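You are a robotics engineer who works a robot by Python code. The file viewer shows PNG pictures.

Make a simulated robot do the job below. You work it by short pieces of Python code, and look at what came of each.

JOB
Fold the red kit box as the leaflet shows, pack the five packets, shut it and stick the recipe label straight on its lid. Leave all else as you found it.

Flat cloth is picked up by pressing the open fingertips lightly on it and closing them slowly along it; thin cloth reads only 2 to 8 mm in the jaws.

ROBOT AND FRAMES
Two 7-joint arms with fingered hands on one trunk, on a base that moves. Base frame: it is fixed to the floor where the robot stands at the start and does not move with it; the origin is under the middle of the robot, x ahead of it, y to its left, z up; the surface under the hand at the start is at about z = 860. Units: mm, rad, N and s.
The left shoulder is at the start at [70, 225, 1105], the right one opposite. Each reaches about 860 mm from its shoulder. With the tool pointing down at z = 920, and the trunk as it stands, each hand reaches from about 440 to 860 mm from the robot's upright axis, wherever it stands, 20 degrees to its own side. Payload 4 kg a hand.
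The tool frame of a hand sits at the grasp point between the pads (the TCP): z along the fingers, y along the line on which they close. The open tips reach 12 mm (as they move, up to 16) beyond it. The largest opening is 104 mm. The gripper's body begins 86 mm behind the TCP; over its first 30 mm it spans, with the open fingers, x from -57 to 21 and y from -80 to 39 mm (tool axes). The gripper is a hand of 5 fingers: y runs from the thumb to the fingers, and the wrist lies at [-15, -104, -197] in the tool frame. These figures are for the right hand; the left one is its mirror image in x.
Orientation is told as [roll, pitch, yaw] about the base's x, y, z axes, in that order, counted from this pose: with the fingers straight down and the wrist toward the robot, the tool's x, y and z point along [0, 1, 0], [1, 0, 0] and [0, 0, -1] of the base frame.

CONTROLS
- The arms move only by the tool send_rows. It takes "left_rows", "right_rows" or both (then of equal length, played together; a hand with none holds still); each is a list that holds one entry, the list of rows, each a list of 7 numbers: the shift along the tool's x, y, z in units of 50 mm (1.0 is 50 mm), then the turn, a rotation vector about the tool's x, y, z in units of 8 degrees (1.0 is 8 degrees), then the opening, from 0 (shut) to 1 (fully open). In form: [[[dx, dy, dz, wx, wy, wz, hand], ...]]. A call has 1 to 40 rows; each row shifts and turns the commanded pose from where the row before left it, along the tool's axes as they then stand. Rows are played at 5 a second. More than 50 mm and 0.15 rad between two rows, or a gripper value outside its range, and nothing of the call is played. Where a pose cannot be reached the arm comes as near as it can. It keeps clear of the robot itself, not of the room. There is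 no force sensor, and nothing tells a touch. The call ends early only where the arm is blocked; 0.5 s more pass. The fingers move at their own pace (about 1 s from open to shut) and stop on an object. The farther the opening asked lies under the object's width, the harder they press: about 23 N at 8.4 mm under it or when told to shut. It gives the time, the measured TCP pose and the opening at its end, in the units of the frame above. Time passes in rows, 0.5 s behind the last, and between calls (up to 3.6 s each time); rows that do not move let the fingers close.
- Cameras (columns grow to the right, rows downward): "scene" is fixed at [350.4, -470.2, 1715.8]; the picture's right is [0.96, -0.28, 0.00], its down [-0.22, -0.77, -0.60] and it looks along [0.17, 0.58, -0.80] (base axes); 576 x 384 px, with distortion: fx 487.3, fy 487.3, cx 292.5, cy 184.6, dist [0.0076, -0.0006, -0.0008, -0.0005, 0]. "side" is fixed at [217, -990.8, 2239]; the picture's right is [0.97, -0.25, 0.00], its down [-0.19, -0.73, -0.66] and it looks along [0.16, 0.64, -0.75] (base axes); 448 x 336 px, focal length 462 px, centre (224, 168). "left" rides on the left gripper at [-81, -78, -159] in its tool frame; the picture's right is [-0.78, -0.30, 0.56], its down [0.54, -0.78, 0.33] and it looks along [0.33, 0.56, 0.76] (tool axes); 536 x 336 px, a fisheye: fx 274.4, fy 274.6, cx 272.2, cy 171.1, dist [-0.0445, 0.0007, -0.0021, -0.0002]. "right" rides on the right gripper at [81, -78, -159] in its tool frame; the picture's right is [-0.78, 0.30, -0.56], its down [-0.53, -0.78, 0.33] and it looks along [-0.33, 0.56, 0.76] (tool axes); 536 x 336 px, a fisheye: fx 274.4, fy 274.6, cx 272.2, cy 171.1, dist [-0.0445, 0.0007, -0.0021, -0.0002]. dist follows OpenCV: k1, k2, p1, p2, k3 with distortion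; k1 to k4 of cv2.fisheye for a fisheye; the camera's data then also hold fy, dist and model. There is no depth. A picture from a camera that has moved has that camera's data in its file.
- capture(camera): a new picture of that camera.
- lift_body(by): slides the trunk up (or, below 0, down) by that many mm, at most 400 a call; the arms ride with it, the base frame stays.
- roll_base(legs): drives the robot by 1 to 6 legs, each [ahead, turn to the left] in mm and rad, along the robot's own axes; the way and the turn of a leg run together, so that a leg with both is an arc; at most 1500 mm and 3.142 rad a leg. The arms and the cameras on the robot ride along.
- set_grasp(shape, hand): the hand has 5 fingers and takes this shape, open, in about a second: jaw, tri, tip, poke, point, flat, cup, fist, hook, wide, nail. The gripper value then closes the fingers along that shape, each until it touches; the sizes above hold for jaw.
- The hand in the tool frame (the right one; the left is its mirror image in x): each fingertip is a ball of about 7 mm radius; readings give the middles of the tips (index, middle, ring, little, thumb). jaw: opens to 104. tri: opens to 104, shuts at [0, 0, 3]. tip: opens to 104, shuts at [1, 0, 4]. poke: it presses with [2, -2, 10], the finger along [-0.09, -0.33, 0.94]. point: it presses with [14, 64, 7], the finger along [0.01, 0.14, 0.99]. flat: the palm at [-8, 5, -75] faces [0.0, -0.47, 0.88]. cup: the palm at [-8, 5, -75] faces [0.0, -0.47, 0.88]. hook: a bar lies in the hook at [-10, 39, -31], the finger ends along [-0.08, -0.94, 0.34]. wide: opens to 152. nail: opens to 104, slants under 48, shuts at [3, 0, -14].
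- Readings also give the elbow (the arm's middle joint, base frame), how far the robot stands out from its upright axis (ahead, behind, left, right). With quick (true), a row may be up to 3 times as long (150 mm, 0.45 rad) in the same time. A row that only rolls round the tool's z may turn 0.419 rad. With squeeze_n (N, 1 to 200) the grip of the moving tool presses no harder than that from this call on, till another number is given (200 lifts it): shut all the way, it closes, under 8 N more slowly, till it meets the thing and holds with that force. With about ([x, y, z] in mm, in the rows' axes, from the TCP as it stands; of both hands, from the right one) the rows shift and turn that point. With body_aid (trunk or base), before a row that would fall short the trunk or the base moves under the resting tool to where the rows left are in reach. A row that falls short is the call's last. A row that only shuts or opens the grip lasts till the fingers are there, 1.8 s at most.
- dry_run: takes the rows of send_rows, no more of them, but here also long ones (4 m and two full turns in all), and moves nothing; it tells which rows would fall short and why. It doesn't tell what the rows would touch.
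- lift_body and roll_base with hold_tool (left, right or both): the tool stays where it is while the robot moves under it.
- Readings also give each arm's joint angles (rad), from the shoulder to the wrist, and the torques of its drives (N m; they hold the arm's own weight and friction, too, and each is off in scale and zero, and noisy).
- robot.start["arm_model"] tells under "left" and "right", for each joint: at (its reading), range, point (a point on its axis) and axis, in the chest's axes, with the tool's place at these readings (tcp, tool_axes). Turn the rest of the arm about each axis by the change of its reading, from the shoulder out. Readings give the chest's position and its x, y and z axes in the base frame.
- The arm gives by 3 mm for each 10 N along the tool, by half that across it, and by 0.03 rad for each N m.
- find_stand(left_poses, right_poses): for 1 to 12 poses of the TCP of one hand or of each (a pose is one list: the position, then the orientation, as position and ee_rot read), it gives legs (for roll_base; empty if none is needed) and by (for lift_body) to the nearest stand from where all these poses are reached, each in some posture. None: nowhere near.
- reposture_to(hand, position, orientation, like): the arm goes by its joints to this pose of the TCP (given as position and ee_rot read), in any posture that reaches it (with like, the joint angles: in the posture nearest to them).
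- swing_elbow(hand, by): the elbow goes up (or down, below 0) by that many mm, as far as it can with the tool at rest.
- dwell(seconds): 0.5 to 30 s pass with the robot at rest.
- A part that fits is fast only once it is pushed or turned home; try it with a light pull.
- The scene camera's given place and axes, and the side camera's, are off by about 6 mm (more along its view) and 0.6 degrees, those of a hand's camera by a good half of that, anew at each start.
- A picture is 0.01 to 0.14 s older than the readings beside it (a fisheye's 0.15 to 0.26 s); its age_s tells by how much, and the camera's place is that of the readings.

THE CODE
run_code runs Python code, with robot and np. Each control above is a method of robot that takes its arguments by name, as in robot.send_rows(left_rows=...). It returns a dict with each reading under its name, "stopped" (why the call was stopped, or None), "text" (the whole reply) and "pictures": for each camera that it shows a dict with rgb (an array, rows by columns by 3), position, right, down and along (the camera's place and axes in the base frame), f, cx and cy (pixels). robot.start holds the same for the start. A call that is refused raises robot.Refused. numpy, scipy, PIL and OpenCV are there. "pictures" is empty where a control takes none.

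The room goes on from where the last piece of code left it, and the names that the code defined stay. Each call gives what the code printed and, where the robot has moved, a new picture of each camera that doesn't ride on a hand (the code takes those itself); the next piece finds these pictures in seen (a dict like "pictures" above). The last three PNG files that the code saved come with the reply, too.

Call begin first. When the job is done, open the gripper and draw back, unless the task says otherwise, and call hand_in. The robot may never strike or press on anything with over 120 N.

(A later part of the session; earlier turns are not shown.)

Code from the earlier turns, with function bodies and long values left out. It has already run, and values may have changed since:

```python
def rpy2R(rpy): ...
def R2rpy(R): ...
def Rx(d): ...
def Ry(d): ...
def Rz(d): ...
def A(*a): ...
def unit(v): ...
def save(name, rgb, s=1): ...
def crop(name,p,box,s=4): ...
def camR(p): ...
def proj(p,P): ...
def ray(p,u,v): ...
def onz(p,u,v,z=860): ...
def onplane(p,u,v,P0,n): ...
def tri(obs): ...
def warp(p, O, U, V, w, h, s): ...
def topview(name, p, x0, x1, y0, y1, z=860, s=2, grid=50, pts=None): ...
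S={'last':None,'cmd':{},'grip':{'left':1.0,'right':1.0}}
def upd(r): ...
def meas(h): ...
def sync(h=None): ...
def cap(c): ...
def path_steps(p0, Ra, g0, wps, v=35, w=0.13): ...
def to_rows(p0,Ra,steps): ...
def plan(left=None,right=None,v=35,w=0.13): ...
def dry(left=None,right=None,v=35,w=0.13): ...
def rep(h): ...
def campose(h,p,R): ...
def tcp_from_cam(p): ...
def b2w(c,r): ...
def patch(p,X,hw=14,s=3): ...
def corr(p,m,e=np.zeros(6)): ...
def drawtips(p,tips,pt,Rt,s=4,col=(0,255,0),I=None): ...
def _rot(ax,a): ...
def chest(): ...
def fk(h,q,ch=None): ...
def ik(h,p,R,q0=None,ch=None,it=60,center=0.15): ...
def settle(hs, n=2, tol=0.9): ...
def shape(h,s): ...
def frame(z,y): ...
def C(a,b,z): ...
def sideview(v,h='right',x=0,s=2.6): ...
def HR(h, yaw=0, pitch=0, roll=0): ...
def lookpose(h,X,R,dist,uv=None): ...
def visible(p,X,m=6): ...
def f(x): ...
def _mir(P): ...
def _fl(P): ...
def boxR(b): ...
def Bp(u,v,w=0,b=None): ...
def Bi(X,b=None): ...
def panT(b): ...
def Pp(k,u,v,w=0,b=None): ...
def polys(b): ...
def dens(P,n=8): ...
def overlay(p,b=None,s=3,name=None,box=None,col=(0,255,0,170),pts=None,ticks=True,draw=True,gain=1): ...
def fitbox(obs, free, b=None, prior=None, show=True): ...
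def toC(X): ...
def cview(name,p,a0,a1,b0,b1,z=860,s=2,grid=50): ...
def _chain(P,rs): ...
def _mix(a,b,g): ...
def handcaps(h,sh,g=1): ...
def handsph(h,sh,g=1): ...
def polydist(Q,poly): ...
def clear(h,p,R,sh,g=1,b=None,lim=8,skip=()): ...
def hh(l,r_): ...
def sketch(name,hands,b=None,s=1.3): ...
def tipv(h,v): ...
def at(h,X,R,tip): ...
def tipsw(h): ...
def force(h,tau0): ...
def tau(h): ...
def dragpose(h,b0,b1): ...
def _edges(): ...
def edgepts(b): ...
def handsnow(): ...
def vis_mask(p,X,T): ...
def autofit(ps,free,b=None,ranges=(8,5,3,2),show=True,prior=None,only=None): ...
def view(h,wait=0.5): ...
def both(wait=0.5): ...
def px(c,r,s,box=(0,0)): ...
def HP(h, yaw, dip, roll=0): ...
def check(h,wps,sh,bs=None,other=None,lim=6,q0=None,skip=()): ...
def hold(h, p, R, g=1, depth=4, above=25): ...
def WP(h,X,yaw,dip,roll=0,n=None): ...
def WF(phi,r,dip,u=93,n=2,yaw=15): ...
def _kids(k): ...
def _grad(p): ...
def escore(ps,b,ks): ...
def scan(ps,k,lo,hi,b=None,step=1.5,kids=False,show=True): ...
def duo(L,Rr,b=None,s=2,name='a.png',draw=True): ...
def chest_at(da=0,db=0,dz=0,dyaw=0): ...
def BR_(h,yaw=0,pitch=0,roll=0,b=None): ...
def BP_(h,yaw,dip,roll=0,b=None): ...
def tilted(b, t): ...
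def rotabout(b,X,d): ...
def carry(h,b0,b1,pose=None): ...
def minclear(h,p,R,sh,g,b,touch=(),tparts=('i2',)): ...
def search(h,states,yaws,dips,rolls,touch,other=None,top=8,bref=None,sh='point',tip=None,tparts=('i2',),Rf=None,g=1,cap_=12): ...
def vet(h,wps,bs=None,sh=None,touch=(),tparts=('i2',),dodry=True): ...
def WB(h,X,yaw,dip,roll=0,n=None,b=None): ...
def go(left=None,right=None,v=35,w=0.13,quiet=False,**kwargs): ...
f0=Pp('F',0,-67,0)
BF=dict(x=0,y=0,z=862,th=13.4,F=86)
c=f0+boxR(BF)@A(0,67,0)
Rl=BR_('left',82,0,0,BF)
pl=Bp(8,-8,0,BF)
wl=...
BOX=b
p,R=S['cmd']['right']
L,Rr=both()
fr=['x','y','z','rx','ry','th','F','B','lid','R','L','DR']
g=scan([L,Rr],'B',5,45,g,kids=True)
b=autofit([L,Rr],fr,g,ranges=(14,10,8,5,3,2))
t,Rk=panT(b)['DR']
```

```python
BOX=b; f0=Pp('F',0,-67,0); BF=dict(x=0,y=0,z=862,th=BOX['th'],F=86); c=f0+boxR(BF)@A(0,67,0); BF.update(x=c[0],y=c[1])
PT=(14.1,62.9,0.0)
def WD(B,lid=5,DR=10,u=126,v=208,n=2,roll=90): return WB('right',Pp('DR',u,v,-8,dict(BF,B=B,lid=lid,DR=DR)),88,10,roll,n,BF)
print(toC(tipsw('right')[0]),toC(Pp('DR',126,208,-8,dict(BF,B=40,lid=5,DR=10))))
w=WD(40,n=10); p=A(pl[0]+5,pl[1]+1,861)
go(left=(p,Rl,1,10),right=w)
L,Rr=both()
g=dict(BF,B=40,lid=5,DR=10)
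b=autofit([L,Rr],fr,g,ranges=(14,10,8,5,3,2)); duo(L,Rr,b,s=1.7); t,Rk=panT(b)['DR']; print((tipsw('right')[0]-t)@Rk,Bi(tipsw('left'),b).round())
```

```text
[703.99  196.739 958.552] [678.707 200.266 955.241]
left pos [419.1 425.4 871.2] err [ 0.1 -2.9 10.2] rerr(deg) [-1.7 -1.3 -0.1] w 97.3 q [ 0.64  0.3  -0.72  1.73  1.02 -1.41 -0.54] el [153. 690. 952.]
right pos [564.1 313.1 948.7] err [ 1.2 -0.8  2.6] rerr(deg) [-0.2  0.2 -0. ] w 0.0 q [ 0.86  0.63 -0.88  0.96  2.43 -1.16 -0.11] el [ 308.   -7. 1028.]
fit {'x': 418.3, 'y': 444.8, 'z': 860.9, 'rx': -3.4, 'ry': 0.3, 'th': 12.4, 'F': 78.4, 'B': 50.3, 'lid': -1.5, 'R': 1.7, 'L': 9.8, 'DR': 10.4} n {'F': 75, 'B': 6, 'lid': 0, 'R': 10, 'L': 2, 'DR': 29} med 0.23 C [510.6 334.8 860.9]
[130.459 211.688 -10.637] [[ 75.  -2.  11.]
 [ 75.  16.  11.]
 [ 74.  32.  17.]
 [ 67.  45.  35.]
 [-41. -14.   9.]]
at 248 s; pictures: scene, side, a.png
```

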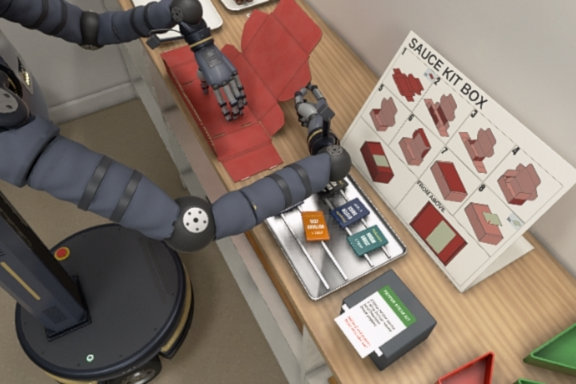

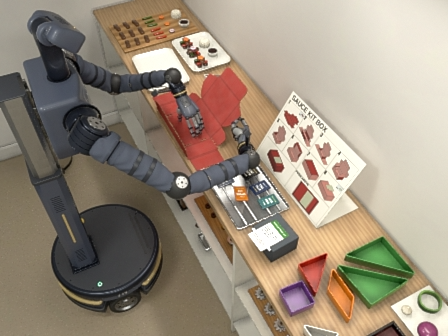

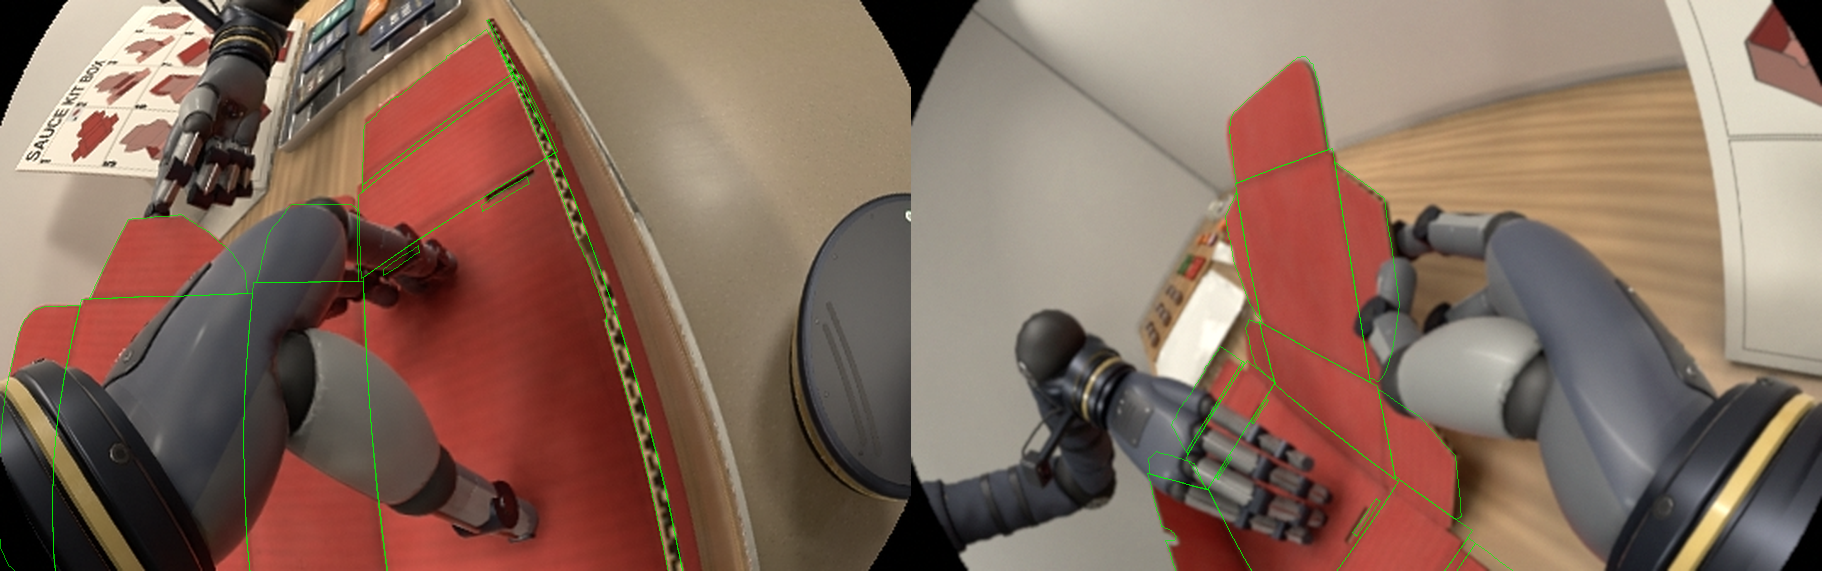

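```python
b=autofit([L,Rr],['x','y','th','F','B','lid','DR'],dict(BF,B=42,lid=4,DR=10,F=85),ranges=(8,5,3,2)); BF.update(x=b['x'],y=b['y'],th=b['th'],F=b['F'])
for B in (80,85,90,95): print(B,clear('left',*meas('left'),'jaw',1,dict(BF,B=B,lid=4),25,skip=('base','counter')))
wr=[WD(B,4,10,126,208,2) for B in (50,60,70,80,90)]
check('right',wr,'point',[dict(BF,B=B,lid=4,DR=10) for B in (50,60,70,80,90)],(*meas('left'),'jaw',1))
go(right=wr); L,Rr=both()
b=autofit([L,Rr],['x','y','th','B','lid','DR'],dict(BF,B=88,lid=4,DR=10),ranges=(14,10,8,5,3,2)); duo(L,Rr,b,s=1.7); t,Rk=panT(b)['DR']; print((tipsw('right')[0]-t)@Rk)
```

```text
fit {'x': 413.2, 'y': 441.3, 'th': 12.7, 'F': 87.5, 'B': 38.9, 'lid': 7.4, 'DR': 10.7} n {'F': 79, 'B': 29, 'lid': 0, 'DR': 29} med 0.28 C [504.8 332.6 862. ]
80 {'B': (11.7, 'l2'), 'lid': (17.8, 'l0')}
85 {'B': (9.1, 'l2'), 'lid': (12.1, 'l0')}
90 {'B': (5.5, 'l0'), 'lid': (6.1, 'palm'), 'DL': (13.3, 'wrist'), 'T': (11.8, 'wrist')}
95 {'B': (0.3, 'l0'), 'lid': (-5.2, 'wrist'), 'DL': (-2.6, 'wrist'), 'T': (-6.2, 'wrist')}
0 [601. 177. 962.] ik 0.0 0.75 elz 991 {'DR': (1.1, 't2')} (125.1, 'l0', 'i2')
1 [581. 177. 976.] ik 0.0 0.73 elz 971 {'DR': (1.1, 't2')} (116.4, 'l0', 'i2')
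2 [558. 177. 986.] ik 0.0 0.71 elz 958 {'DR': (0.7, 't2')} (108.6, 'l0', 'i2')
3 [535. 178. 992.] ik 0.0 0.71 elz 948 {'DR': (-0.0, 't2')} (99.5, 'r0', 'i2')
4 [510. 178. 994.] ik 0.0 0.71 elz 941 {'DR': (-0.9, 't2')} (90.8, 'r0', 'i2')
right pos [454.8 291.9 994.7] err [ 0.4 -0.2  0.8] rerr(deg) [-0.2 -0.  -0.3] w 96.0 q [ 0.63  0.98 -0.83  1.62  2.5  -0.89  0.02] el [ 239. -104. 1049.]
fit {'x': 414.1, 'y': 440.6, 'th': 12.8, 'B': 87.8, 'lid': 9.3, 'DR': 8.3} n {'B': 6, 'lid': 0, 'DR': 29} med 0.21 C [505.5 331.8 862. ]
[125.948 208.608  -6.552]
at 255 s; pictures: scene, side, a.png
```

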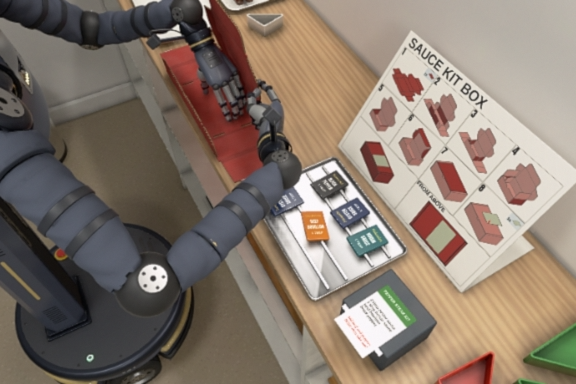

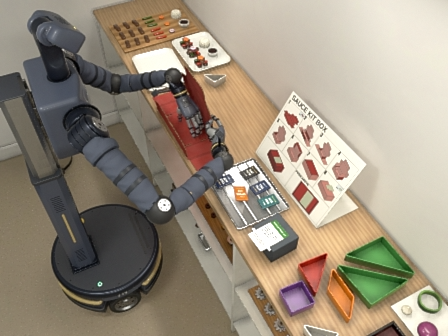

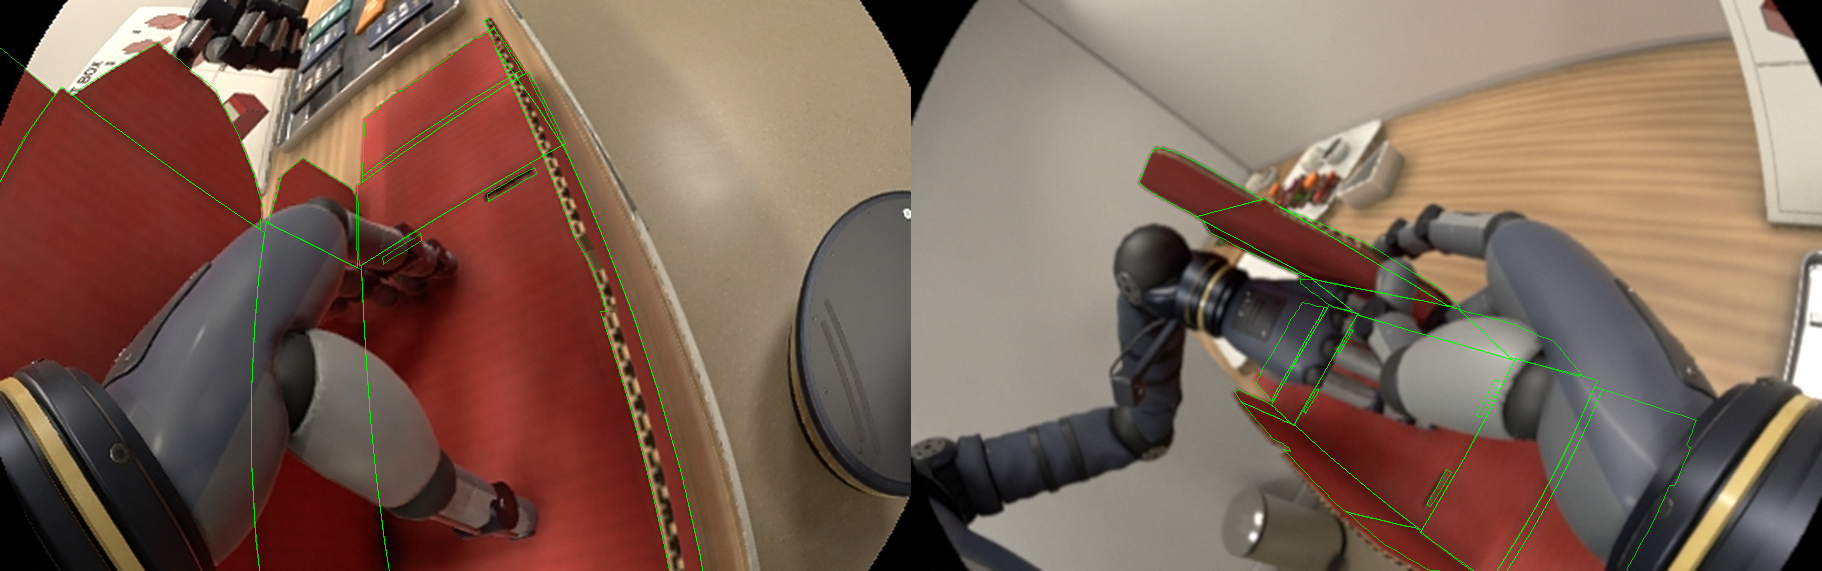

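```python
BF.update(x=b['x'],y=b['y'],th=b['th'])
go(right=[WD(B,0,0,135,208,2) for B in (85,70,55,42)]); L,Rr=both()
g=scan([L,Rr],'B',35,85,dict(BF,lid=1,DR=1),kids=True)
BOX=autofit([L,Rr],['x','y','th','B','lid','DR','T'],g,ranges=(8,5,3,2)); duo(L,Rr,s=1.7)
sts=[dict(BOX,B=B,lid=9,DR=9) for B in (70,95,112,126)]
for (u,v) in ((-60,-15),(-85,-15),(-85,5),(-60,0),(-130,20)):
    print(u,v); search('left',[(b,Bp(u,v,8)) for b in sts],range(30,111,15),range(25,76,10),range(-60,61,20),('base','counter','L'),top=3)
```

```text
right pos [568.4 309.8 940.1] err [ 1.6  1.2 -1.2] rerr(deg) [-0.2 -0.1 -0. ] w 0.0 q [ 0.87  0.6  -0.87  0.89  2.42 -1.2  -0.15] el [ 313.    4. 1027.]
scan B [(60.5, 43.1), (66.5, 6.2), (69.5, 4.0)]
fit {'x': 414.8, 'y': 440.6, 'th': 12.8, 'B': 61.0, 'lid': -1.1, 'DR': 1.3, 'T': 0.7} n {'B': 29, 'lid': 0, 'DR': 46, 'T': 41} med 0.25 C [506.2 331.6 862. ]
-60 -15
yaw 75 dip 35 roll 0 clear -1.8 L:m1 ikm 0.75 [ 0.32  0.84 -0.64  1.77  1.87 -0.79 -1.19] elz 988
yaw 90 dip 45 roll 60 clear -4.0 L:l0 ikm 0.61 [ 0.43  0.9  -0.74  1.9   1.56 -0.91  0.06] elz 1010
yaw 45 dip 75 roll 40 clear -5.1 DL:palm ikm 0.28 [ 0.82  0.74 -1.12  2.23  0.77 -1.51  1.23] elz 1032
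-85 -15
yaw 90 dip 45 roll 40 clear 0.0 L:l0 ikm 0.73 [ 0.45  0.91 -0.71  1.78  1.75 -0.97 -0.47] elz 1015
yaw 75 dip 35 roll 0 clear -1.8 L:m1 ikm 0.77 [ 0.28  0.87 -0.57  1.75  1.92 -0.84 -1.25] elz 991
yaw 60 dip 35 roll -40 clear -2.9 DL:palm ikm 0.62 [ 0.38  1.   -0.76  1.9   1.83 -0.59 -1.63] elz 1030
-85 5
yaw 75 dip 45 roll 40 clear 0.0 L:l0 ikm 0.59 [ 0.38  0.98 -0.73  1.93  1.51 -0.72 -0.11] elz 1024
yaw 60 dip 35 roll 0 clear -1.8 L:m1 ikm 0.62 [ 0.28  1.   -0.75  1.9   1.77 -0.43 -0.96] elz 1021
yaw 60 dip 55 roll 60 clear -2.5 FL:t0 ikm 0.3 [ 0.39  0.93 -0.77  2.21  0.78 -1.    1.07] elz 1013
-60 0
yaw 75 dip 45 roll 40 clear -2.4 DL:palm ikm 0.55 [ 0.4   0.93 -0.77  1.96  1.4  -0.71  0.  ] elz 1015
yaw 75 dip 45 roll 60 clear -4.0 L:l0 ikm 0.47 [ 0.36  0.93 -0.75  2.04  1.21 -0.74  0.51] elz 1011
yaw 45 dip 25 roll -60 clear -4.9 FL:palm ikm 0.5 [ 0.64  1.09 -1.25  2.01  0.88 -0.05 -0.89] elz 1067
-130 20
yaw 45 dip 45 roll -20 clear 14.4 L:t2 ikm 0.5 [ 0.46  1.15 -0.89  2.02  1.22 -0.45 -0.49] elz 1071
yaw 60 dip 45 roll 0 clear 10.5 Li:m1 ikm 0.64 [ 0.4   1.08 -0.75  1.88  1.66 -0.6  -0.77] elz 1050
yaw 45 dip 35 roll -60 clear 8.5 BL:m0 ikm 0.57 [ 0.54  1.15 -0.97  1.94  1.69 -0.38 -1.62] elz 1078
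at 262 s; pictures: scene, side, a.png
```

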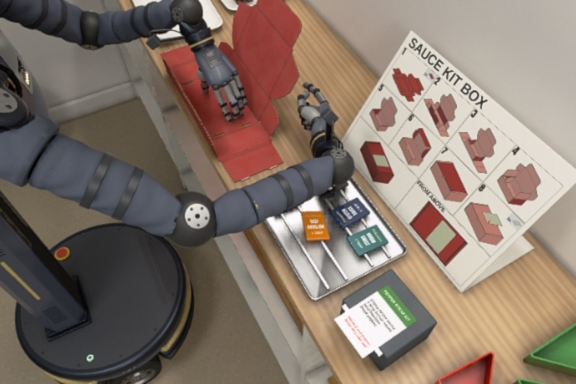

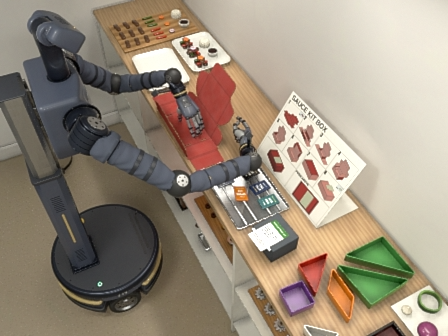

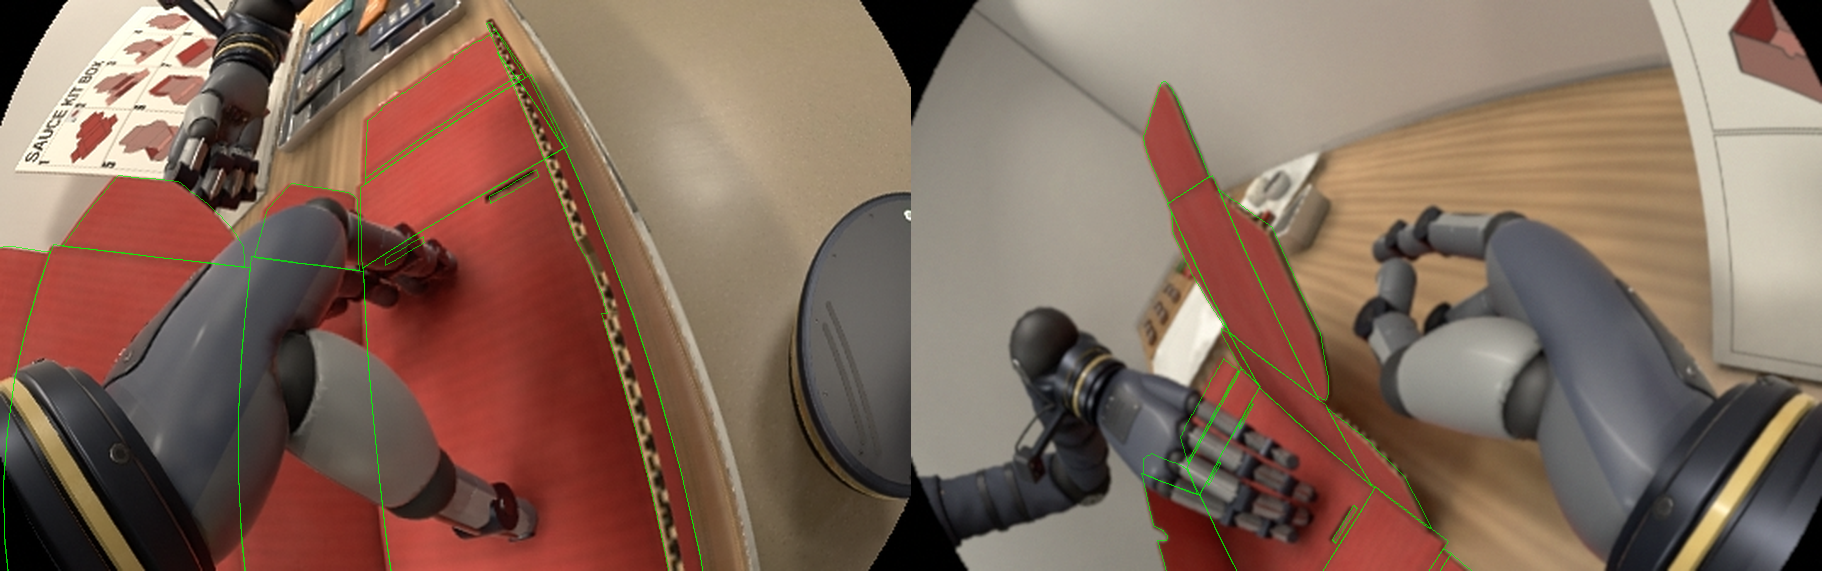

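```python
sts=[dict(BOX,B=B,lid=l,DR=1,T=t) for B,l,t in ((58,0,0),(80,6,1),(100,8,2),(120,8,2))]
print('hold'); search('left',[(b,Bp(-180,25,11.5)) for b in sts[::3]],range(30,111,10),[0],[0],('L','Ls','Li','counter'),top=5,sh='jaw',tip=(0,59,0),tparts=('i2','m2','r2','t2'),Rf=BR_,g=0.5,bref=BOX)
print('push point'); search('right',[(b,Pp('T',10,308,-8,b)) for b in sts],range(40,111,15),range(20,101,20),range(0,121,30),('T',),top=6,bref=BOX)
print('push jaw'); search('right',[(b,Pp('T',10,308,-8,b)) for b in sts],range(0,61,15),range(-40,21,15),range(-30,31,30),('T',),top=6,sh='jaw',tip=(6,59,3),tparts=('i2','m2','r2','i1','m1','r1'),Rf=BR_,bref=BOX)
```

```text
hold
yaw 30 dip 0 roll 0 clear 13.0 Li:m1 ikm 0.32 [ 0.56  1.13 -0.87  2.19  0.83 -1.    0.5 ] elz 1075
yaw 40 dip 0 roll 0 clear 13.0 Li:m1 ikm 0.4 [ 0.58  1.15 -0.86  2.11  1.04 -0.92  0.19] elz 1082
yaw 50 dip 0 roll 0 clear 6.8 plate:t1 ikm 0.49 [ 0.6   1.14 -0.85  2.02  1.25 -0.91 -0.14] elz 1083
yaw 60 dip 0 roll 0 clear -2.0 plate:t2 ikm 0.59 [ 0.64  1.11 -0.84  1.92  1.44 -0.97 -0.44] elz 1080
yaw 70 dip 0 roll 0 clear -7.2 plate:t2 ikm 0.7 [ 0.69  1.06 -0.85  1.81  1.58 -1.06 -0.71] elz 1075
push point
yaw 40 dip 100 roll 30 clear 2.7 T:i1 ikm 0.14 [ 1.91  0.36 -1.55  1.91  1.86 -1.67  1.35] elz 1306
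yaw 55 dip 100 roll 30 clear 2.1 T:i1 ikm 0.09 [ 1.9   0.38 -1.55  1.91  1.84 -1.66  1.07] elz 1303
yaw 55 dip 100 roll 60 clear 1.6 T:i1 ikm 0.19 [ 1.98  0.29 -1.61  1.91  1.88 -1.67  1.65] elz 1328
yaw 40 dip 100 roll 60 clear 1.5 T:i1 ikm 0.08 [ 1.99  0.26 -1.63  1.88  1.93 -1.68  1.91] elz 1331
yaw 70 dip 100 roll 60 clear 1.4 T:i1 ikm 0.23 [ 1.96  0.33 -1.59  1.95  1.83 -1.66  1.39] elz 1323
yaw 100 dip 80 roll 90 clear 0.8 T:i1 ikm 0.37 [ 1.64  0.57 -1.28  2.14  1.64 -1.61  1.41] elz 1225
push jaw
yaw 45 dip -10 roll 0 clear 9.0 T:i0 ikm 0.25 [ 1.54  0.63 -1.21  2.26  1.43 -1.52  0.81] elz 1198
yaw 30 dip -10 roll 0 clear 8.9 T:i0 ikm 0.21 [ 1.64  0.57 -1.3   2.31  1.38 -1.58  1.18] elz 1225
yaw 60 dip -10 roll 0 clear 8.7 T:i0 ikm 0.33 [ 1.47  0.66 -1.15  2.19  1.51 -1.48  0.44] elz 1182
yaw 60 dip -10 roll -30 clear 8.5 T:i0 ikm 0.11 [ 1.72  0.53 -1.41  2.41  1.17 -1.59  0.58] elz 1247
yaw 60 dip -25 roll 0 clear 8.1 T:i0 ikm 0.33 [ 1.7   0.51 -1.35  1.98  1.7  -1.59  0.43] elz 1243
yaw 15 dip -25 roll 0 clear 8.1 T:i0 ikm 0.34 [ 1.82  0.44 -1.45  2.07  1.68 -1.61  1.36] elz 1279
at 262 s; pictures: none, as the robot has not moved
```

```python
Ub=boxR(BOX)[:,0]; Vb=boxR(BOX)[:,1]
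p,R=S['cmd']['right']; wr=[(p+Ub*45+A(0,0,30),R,1),(C(560,130,1080),HR('right',45,10,20),1)]
if vet('right',wr)>3: go(right=wr); shape('right','jaw')
Rl=BR_('left',40); pl=at('left',Bp(-180,28,0),Rl,(0,33,0)); pl[2]=874
p,R=S['cmd']['left']; wl=[(A(p[0],p[1],895),R,1),(A(p[0],p[1],960),R,0.8),(pl+A(0,0,86),Rl,0.5)]
if vet('left',wl,touch=('base','counter'),tparts=('i2','m2','r2','t2','i1','m1','r1','t1'))>0:
    go(left=wl); hold('left',pl,Rl,0.5,depth=11)
def WT(B,l,t,yaw=30,n=2,v=308,u=5):
    R=BR_('right',yaw,-10); return (at('right',Pp('T',u,v,-8,dict(BOX,B=B,lid=l,T=t)),R,(6,59,3)),R,1,n)
w0=WT(54,0,0); wr=[(w0[0]+A(0,0,60),w0[1],1),w0]
if vet('right',wr)>2:
    go(right=wr); L,Rr=both(); BOX=autofit([L,Rr],['x','y','th','B','lid'],ranges=(5,3,2)); duo(L,Rr,s=1.7); print(Bi(tipsw('left')).round())
```

```text
vet right min (10.1, 'DR:i2', 6) of 16 hands 152.1
right pos [ 514.7  257.7 1080.1] err [0.5 0.6 0.1] rerr(deg) [0.  0.2 0.1] w 0.0 q [ 1.21  0.98 -0.95  1.66  1.89 -1.16 -0.16] el [ 298.  -95. 1142.]
vet left min (19.0, 'B:l2', 0) of 23 hands 124.0
left pos [372.3 637.8 955.8] err [-0.8  0.3 -4.2] rerr(deg) [-0.1  0.1 -0.2] w 51.8 q [ 0.45  0.71 -0.25  2.13  1.01 -1.56  0.  ] el [ 53. 802. 978.]
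left pos [372.1 635.1 875. ] err [-1.  -2.4 12. ] rerr(deg) [-0.1 -0.2 -0.3] w 52.0 q [ 0.27  0.7  -0.3   2.05  0.89 -1.34 -0.1 ] el [ 12. 791. 956.]
force [ 2.3 -1.  19.5]
vet right min (4.3, 'T:i0', 15) of 16 hands 270.6
right pos [ 586.   438.4 1067. ] err [-1.5 -1.3  1.5] rerr(deg) [ 0.3  0.3 -0. ] w 97.5 q [ 1.58  0.27 -1.32  1.16  1.33 -1.36  0.33] el [ 389.  127. 1204.]
fit {'x': 414.3, 'y': 440.2, 'th': 12.4, 'B': 62.8, 'lid': -2.6} n {'B': 15, 'lid': 0} med 0.36 C [505.6 331.4 862. ]
[[-174.   22.    9.]
 [-188.   33.    9.]
 [-199.   43.   14.]
 [-210.   54.   26.]
 [-221.  -26.   10.]]
at 283 s; pictures: scene, side, a.png
```

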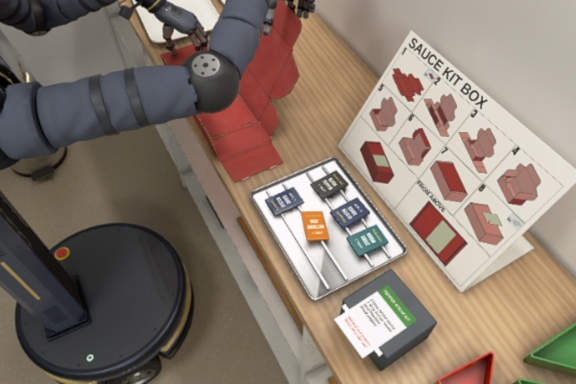

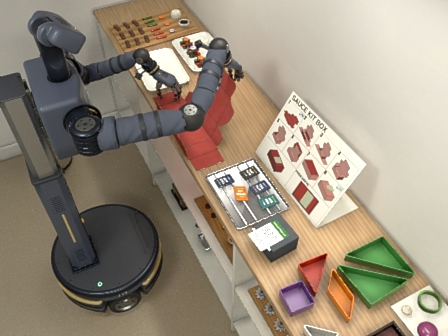

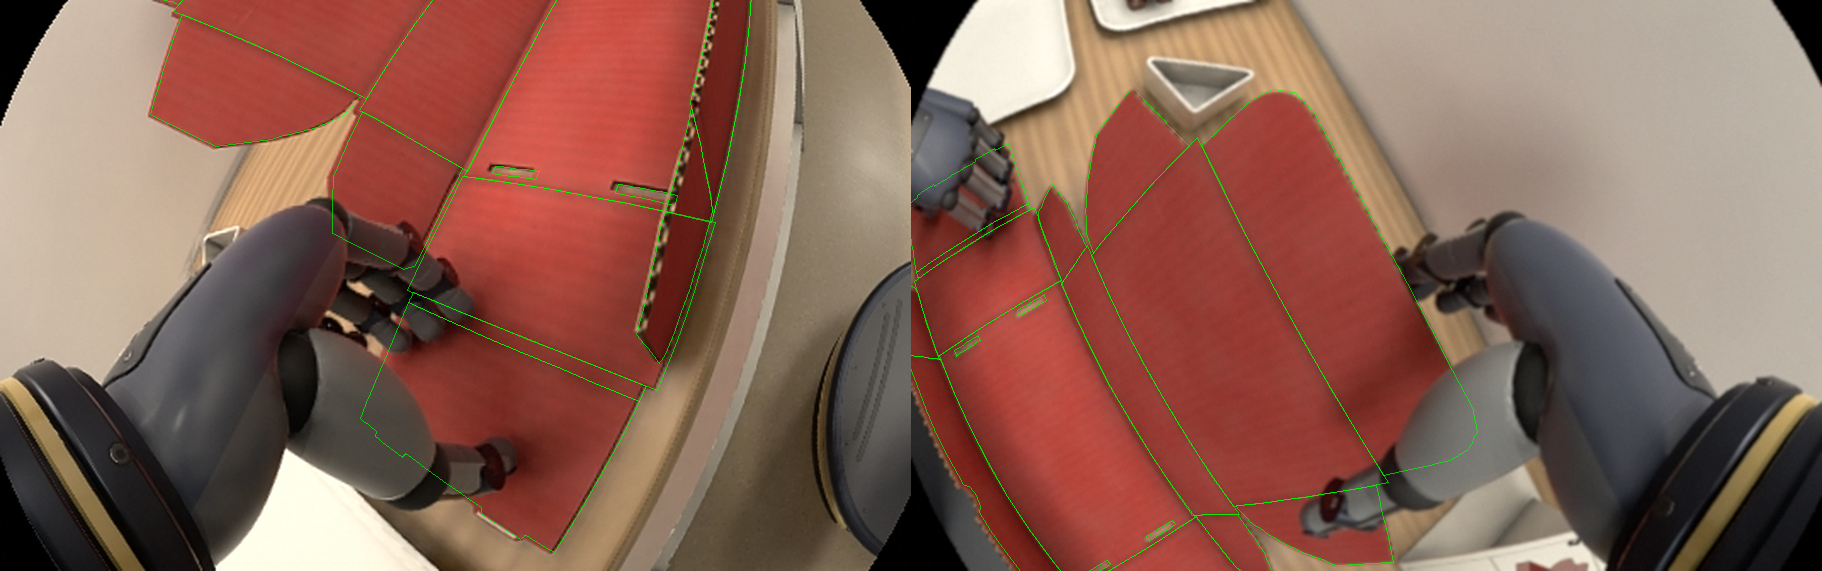

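```python
seq=[(62,0,0),(72,3,1),(82,7,2),(92,10,3),(102,11,3),(113,11,3)]
wr=[WT(*a,yaw=30+i*4) for i,a in enumerate(seq)]
check('right',wr,'jaw',[dict(BOX,B=a[0],lid=a[1],T=a[2]) for a in seq],(*meas('left'),'jaw',0.5))
r=dry(right=wr)
if 'every row' in r['text']:
    go(right=wr); L,Rr=both()
    b=autofit([L,Rr],['x','y','th','B','lid','T'],dict(BOX,B=113,lid=11,T=3),ranges=(14,10,8,5,3,2)); duo(L,Rr,b,s=1.7)
```

```text
0 [ 645.  290. 1084.] ik 0.0 0.63 elz 1225 {'T': (-9.2, 'i1')} (256.4, 'palm', 'i2')
1 [ 600.  287. 1105.] ik 0.0 0.62 elz 1244 {'T': (-8.5, 'i1')} (239.7, 'palm', 'i2')
2 [ 549.  285. 1116.] ik 0.0 0.63 elz 1258 {'T': (-3.8, 'i1')} (224.5, 'palm', 'i2')
3 [ 500.  283. 1114.] ik 0.0 0.63 elz 1265 {'T': (-0.1, 'i1')} (213.7, 'palm', 'i2')
4 [ 459.  282. 1104.] ik 0.0 0.48 elz 1264 {'T': (0.2, 'i2')} (197.7, 'cam', 'i2')
5 [ 420.  280. 1085.] ik 0.0 0.34 elz 1257 {'T': (0.2, 'i2')} (177.4, 'cam', 'i2')
DRY: every row is in reach
right fingertips at the last pose, as now bent (base frame): [[365.0, 422.0, 1073.0], [380.0, 416.0, 1072.0], [396.0, 410.0, 1075.0], [410.0, 403.0, 1095.0], [317.0, 318.0, 1094.0]]
right pos [ 343.2  369.4 1085.2] err [-0.1 -1.1  0.5] rerr(deg) [-0.   0.   0.1] w 98.4 q [ 1.57  0.63 -1.22  2.17  1.48 -1.48  0.65] el [ 367.   10. 1206.]
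fit {'x': 414.3, 'y': 441.5, 'th': 12.4, 'B': 112.5, 'lid': 11.7, 'T': 3.3} n {'B': 46, 'lid': 0, 'T': 27} med 0.29 C [506.  332.6 862. ]
at 289 s; pictures: scene, side, a.png
```

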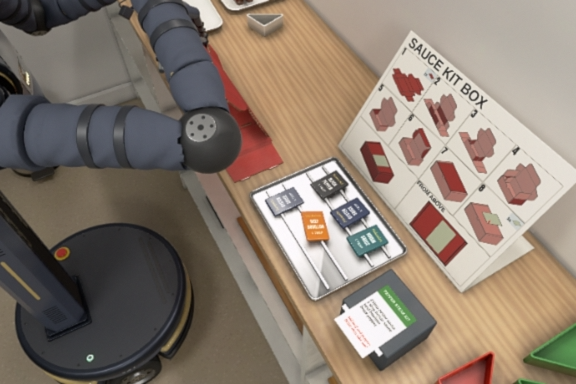

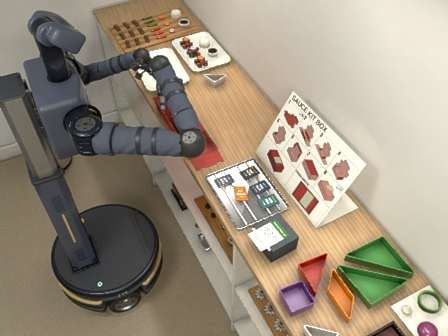

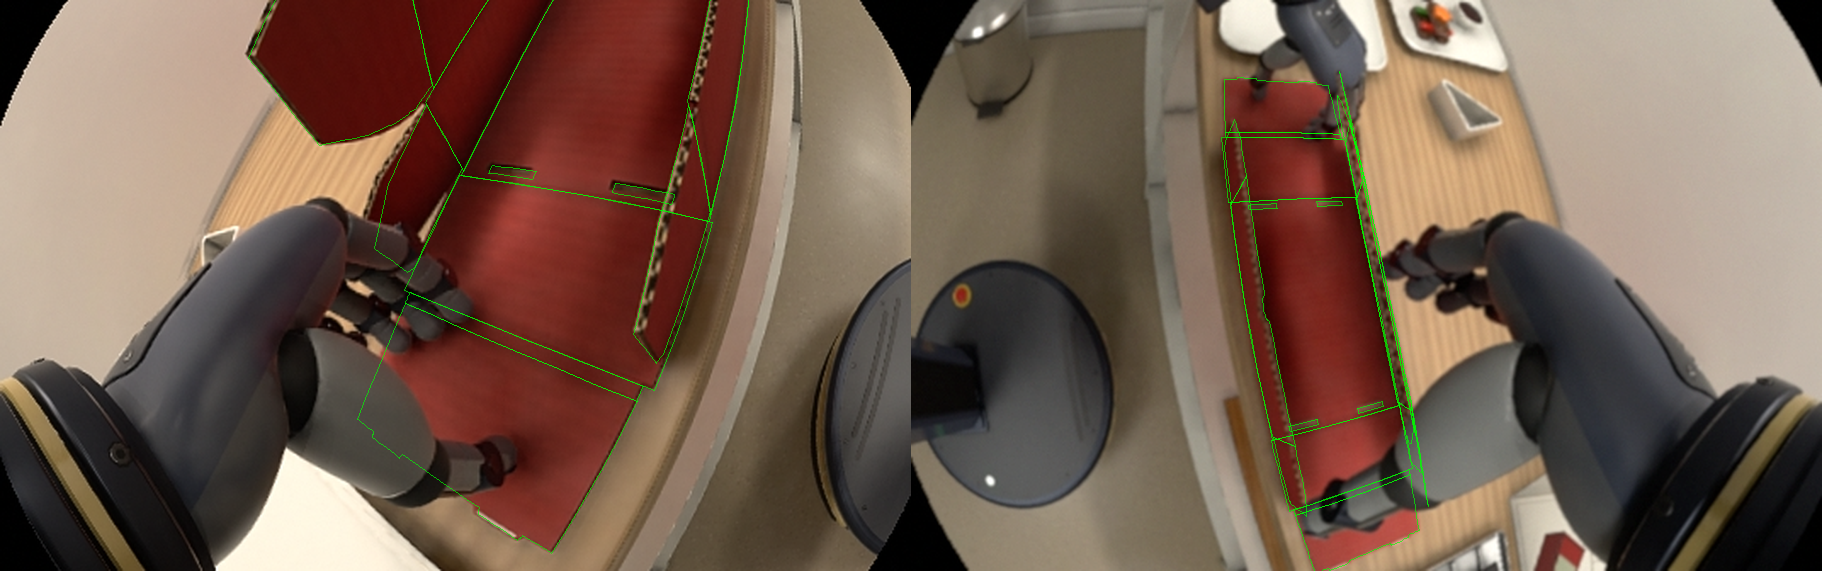

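```python
BOX.update(x=b['x'],y=b['y'],th=b['th'])
go(right=[WT(102,7,2,46),WT(92,2,0,42),WT(80,0,0,38),WT(72,0,0,38)]); L,Rr=both()
g=scan([L,Rr],'B',75,100,dict(BOX,lid=0,T=0),kids=True)
BOX=autofit([L,Rr],['x','y','th','F','B','lid','T','BL','DL'],g,ranges=(8,5,3,2)); duo(L,Rr,s=1.7)
```

```text
right pos [ 530.4  421.5 1102.3] err [1.4 1.  0.4] rerr(deg) [0.1 0.2 0.1] w 97.4 q [ 1.63  0.39 -1.29  1.41  1.42 -1.44  0.34] el [ 386.   88. 1222.]
scan B [(75.0, 78.7), (97.5, 34.2), (85.5, 18.6)]
fit {'x': 414.0, 'y': 440.9, 'th': 12.3, 'F': 86.5, 'B': 73.8, 'lid': 1.1, 'T': -0.9, 'BL': 0.4, 'DL': 2.0} n {'F': 85, 'B': 49, 'lid': 0, 'T': 24, 'BL': 35, 'DL': 47} med 0.26 C [505.5 332.1 862. ]
at 293 s; pictures: scene, side, a.png
```

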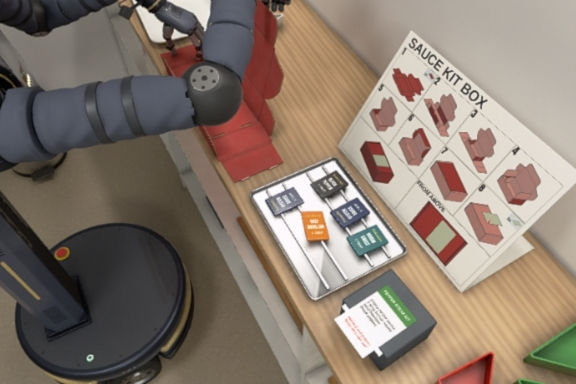

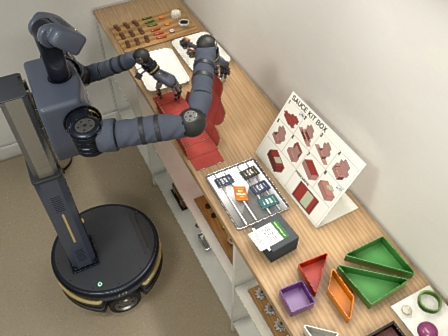

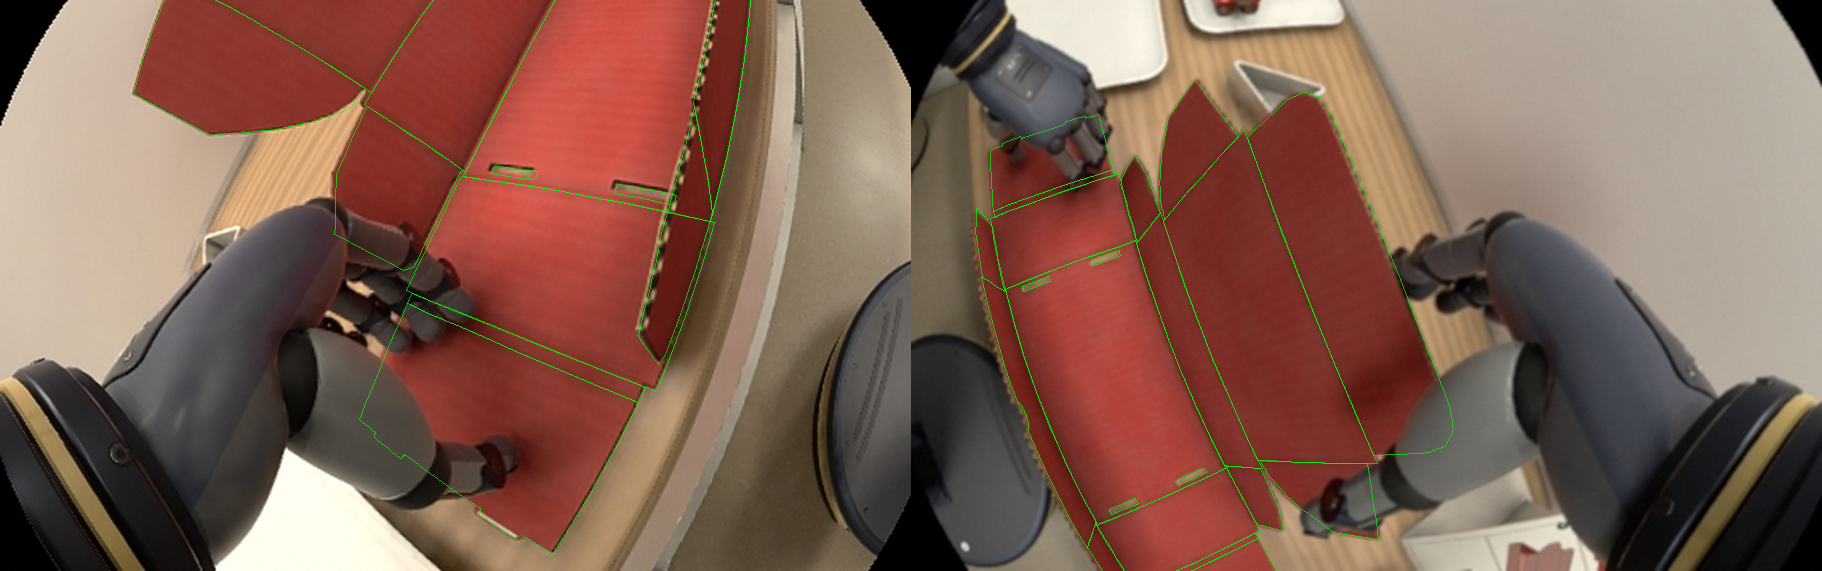

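```python
go(right=[WT(62,0,0,38,4)]); L,Rr=both()
BOX=autofit([L,Rr],['x','y','th','F','B','lid','T'],ranges=(12,8,5,3,2)); duo(L,Rr,s=1.7)
upd(robot.dwell(seconds=8)); L,Rr=both(); BOX=autofit([L,Rr],['x','y','th','F','B','lid','T'],ranges=(5,3,2))
```

```text
right pos [ 568.2  427.4 1084.7] err [ 2.4 -0.5  0.5] rerr(deg) [0.2 0.3 0.1] w 97.4 q [ 1.6   0.32 -1.29  1.24  1.4  -1.4   0.23] el [ 391.  110. 1209.]
fit {'x': 413.3, 'y': 441.2, 'th': 12.3, 'F': 86.2, 'B': 73.9, 'lid': 0.3, 'T': 0.8} n {'F': 85, 'B': 49, 'lid': 0, 'T': 25} med 0.39 C [504.9 332.5 862. ]
fit {'x': 413.5, 'y': 440.1, 'th': 12.3, 'F': 86.1, 'B': 73.9, 'lid': 0.9, 'T': -1.0} n {'F': 84, 'B': 49, 'lid': 0, 'T': 26} med 0.29 C [504.8 331.4 862. ]
at 310 s; pictures: scene, side, a.png
```

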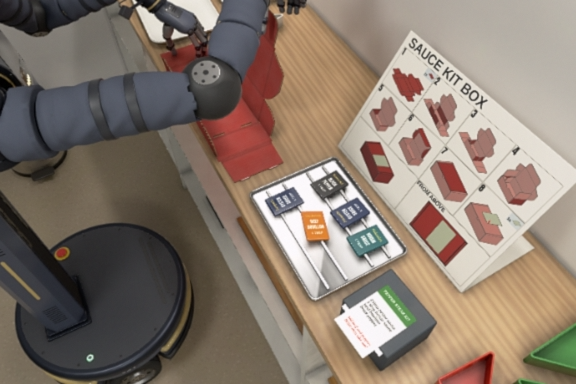

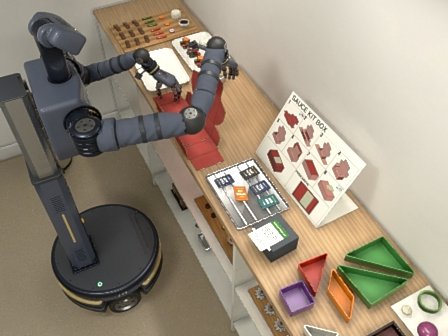

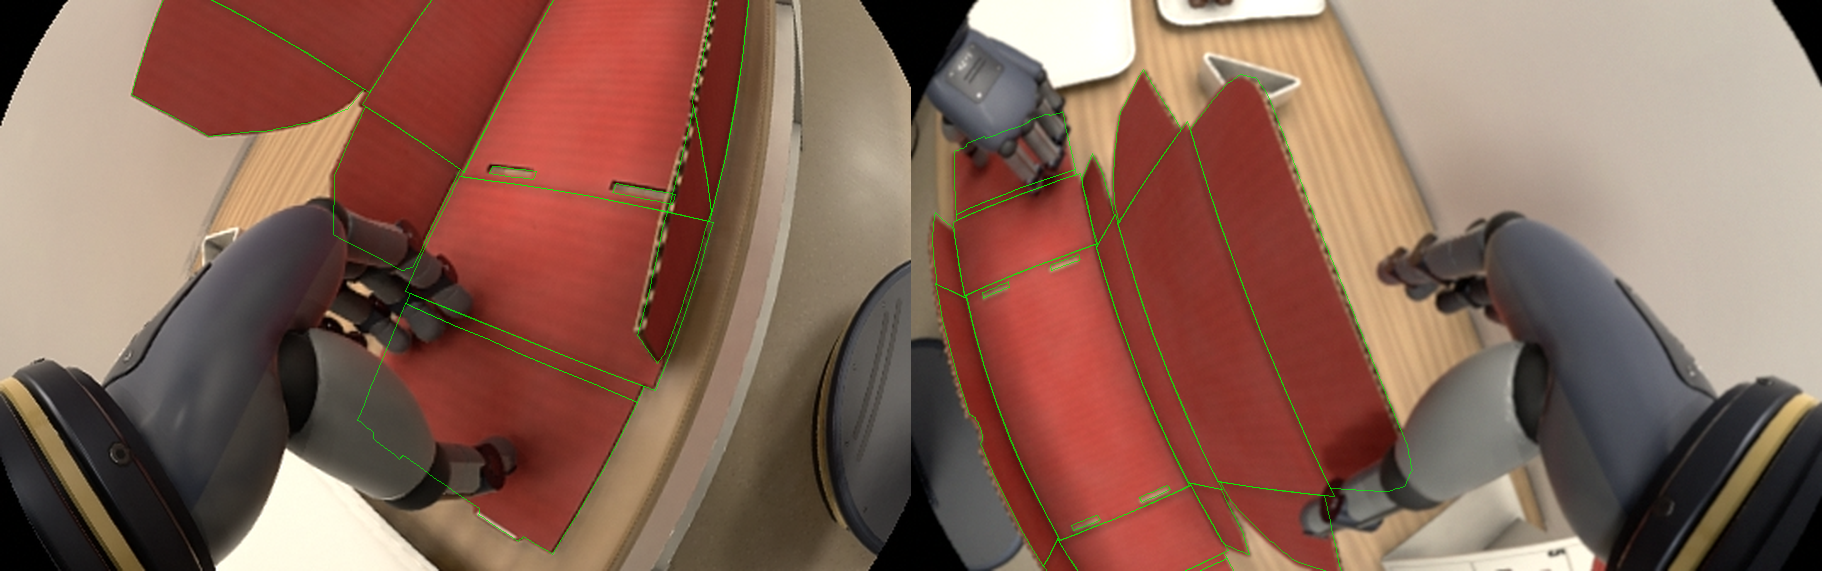

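```python
Rl=BR_('left',28); pl=at('left',Bp(-203,22,0),Rl,(0,33,0)); pl[2]=874
print(clear('left',pl,Rl,'jaw',0.5,dict(BOX,B=135,lid=12),25))
p,R=S['cmd']['left']; go(left=(A(p[0],p[1],892),R,0.5,3),quiet=True); hold('left',pl,Rl,0.5,depth=11,above=18)
seq=[(74,0,0),(90,3,1),(102,7,2),(112,11,3),(121,12,3),(130,12,3)]
wr=[WT(*a,yaw=38+i*3,v=304) for i,a in enumerate(seq)]
check('right',wr[-2:],'jaw',[dict(BOX,B=a[0],lid=a[1],T=a[2]) for a in seq[-2:]],(*meas('left'),'jaw',0.5))
r=dry(right=wr)
if 'every row' in r['text']:
    go(right=wr); L,Rr=both()
    b=autofit([L,Rr],['x','y','th','B','lid','T'],dict(BOX,B=130,lid=12,T=3),ranges=(14,10,8,5,3,2)); duo(L,Rr,b,s=1.7)
    go(right=[WT(120,9,2,50,v=304),WT(108,4,1,47,v=304),WT(96,1,0,44,v=304),WT(84,0,0,41),WT(72,0,0,38)]); L,Rr=both()
    g=scan([L,Rr],'B',72,110,dict(BOX,lid=0,T=0),kids=True)
    BOX=autofit([L,Rr],['x','y','th','F','B','lid','T','BL','DL'],g,ranges=(8,5,3,2)); duo(L,Rr,s=1.7,name='b.png')
```

```text
{'BL': (24.0, 'i1'), 'L': (14.6, 'i2'), 'Ls': (9.2, 'i2'), 'Li': (0.2, 'm2'), 'counter': (3.0, 'm2'), 'plate': (21.8, 'l2')}
left pos [359.7 650.  874. ] err [-0.2 -2.1 11. ] rerr(deg) [-0.1 -0.1 -0.2] w 52.3 q [ 0.2   0.7  -0.24  2.14  0.76 -1.38  0.1 ] el [ -3. 788. 947.]
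force [ 0.4  1.9 20.3]
0 [ 392.  281. 1061.] ik 0.0 0.23 elz 1221 {'T': (0.2, 'i2')} (162.9, 'cam', 'i2')
1 [ 367.  280. 1036.] ik 0.0 0.14 elz 1220 {'T': (0.2, 'i2')} (159.7, 'cam', 'i1')
DRY: every row is in reach
right fingertips at the last pose, as now bent (base frame): [[310.0, 410.0, 1025.0], [327.0, 405.0, 1024.0], [343.0, 399.0, 1027.0], [357.0, 394.0, 1047.0], [268.0, 303.0, 1047.0]]
right pos [ 289.6  358.6 1037.9] err [-2.2  0.9  1.7] rerr(deg) [0.  0.2 0.1] w 98.3 q [ 1.51  0.66 -1.29  2.37  1.39 -1.43  0.77] el [ 365.    4. 1185.]
fit {'x': 413.8, 'y': 440.1, 'th': 12.4, 'B': 127.5, 'lid': 15.2, 'T': 4.2} n {'B': 0, 'lid': 0, 'T': 23} med 0.46 C [505.1 331.3 862. ]
right pos [ 527.1  419.7 1103.6] err [-1.   0.8  1.7] rerr(deg) [ 0.1  0.  -0.1] w 97.5 q [ 1.62  0.39 -1.27  1.43  1.41 -1.45  0.36] el [ 387.   91. 1217.]
scan B [(97.5, 60.0), (72.0, 20.0), (84.0, 18.4)]
fit {'x': 414.1, 'y': 440.2, 'th': 12.4, 'F': 86.7, 'B': 96.7, 'lid': 1.1, 'T': -3.2, 'BL': -1.3, 'DL': 3.1} n {'F': 86, 'B': 15, 'lid': 0, 'T': 33, 'BL': 42, 'DL': 32} med 0.26 C [505.4 331.4 862. ]
at 330 s; pictures: scene, side, a.png, b.png
```

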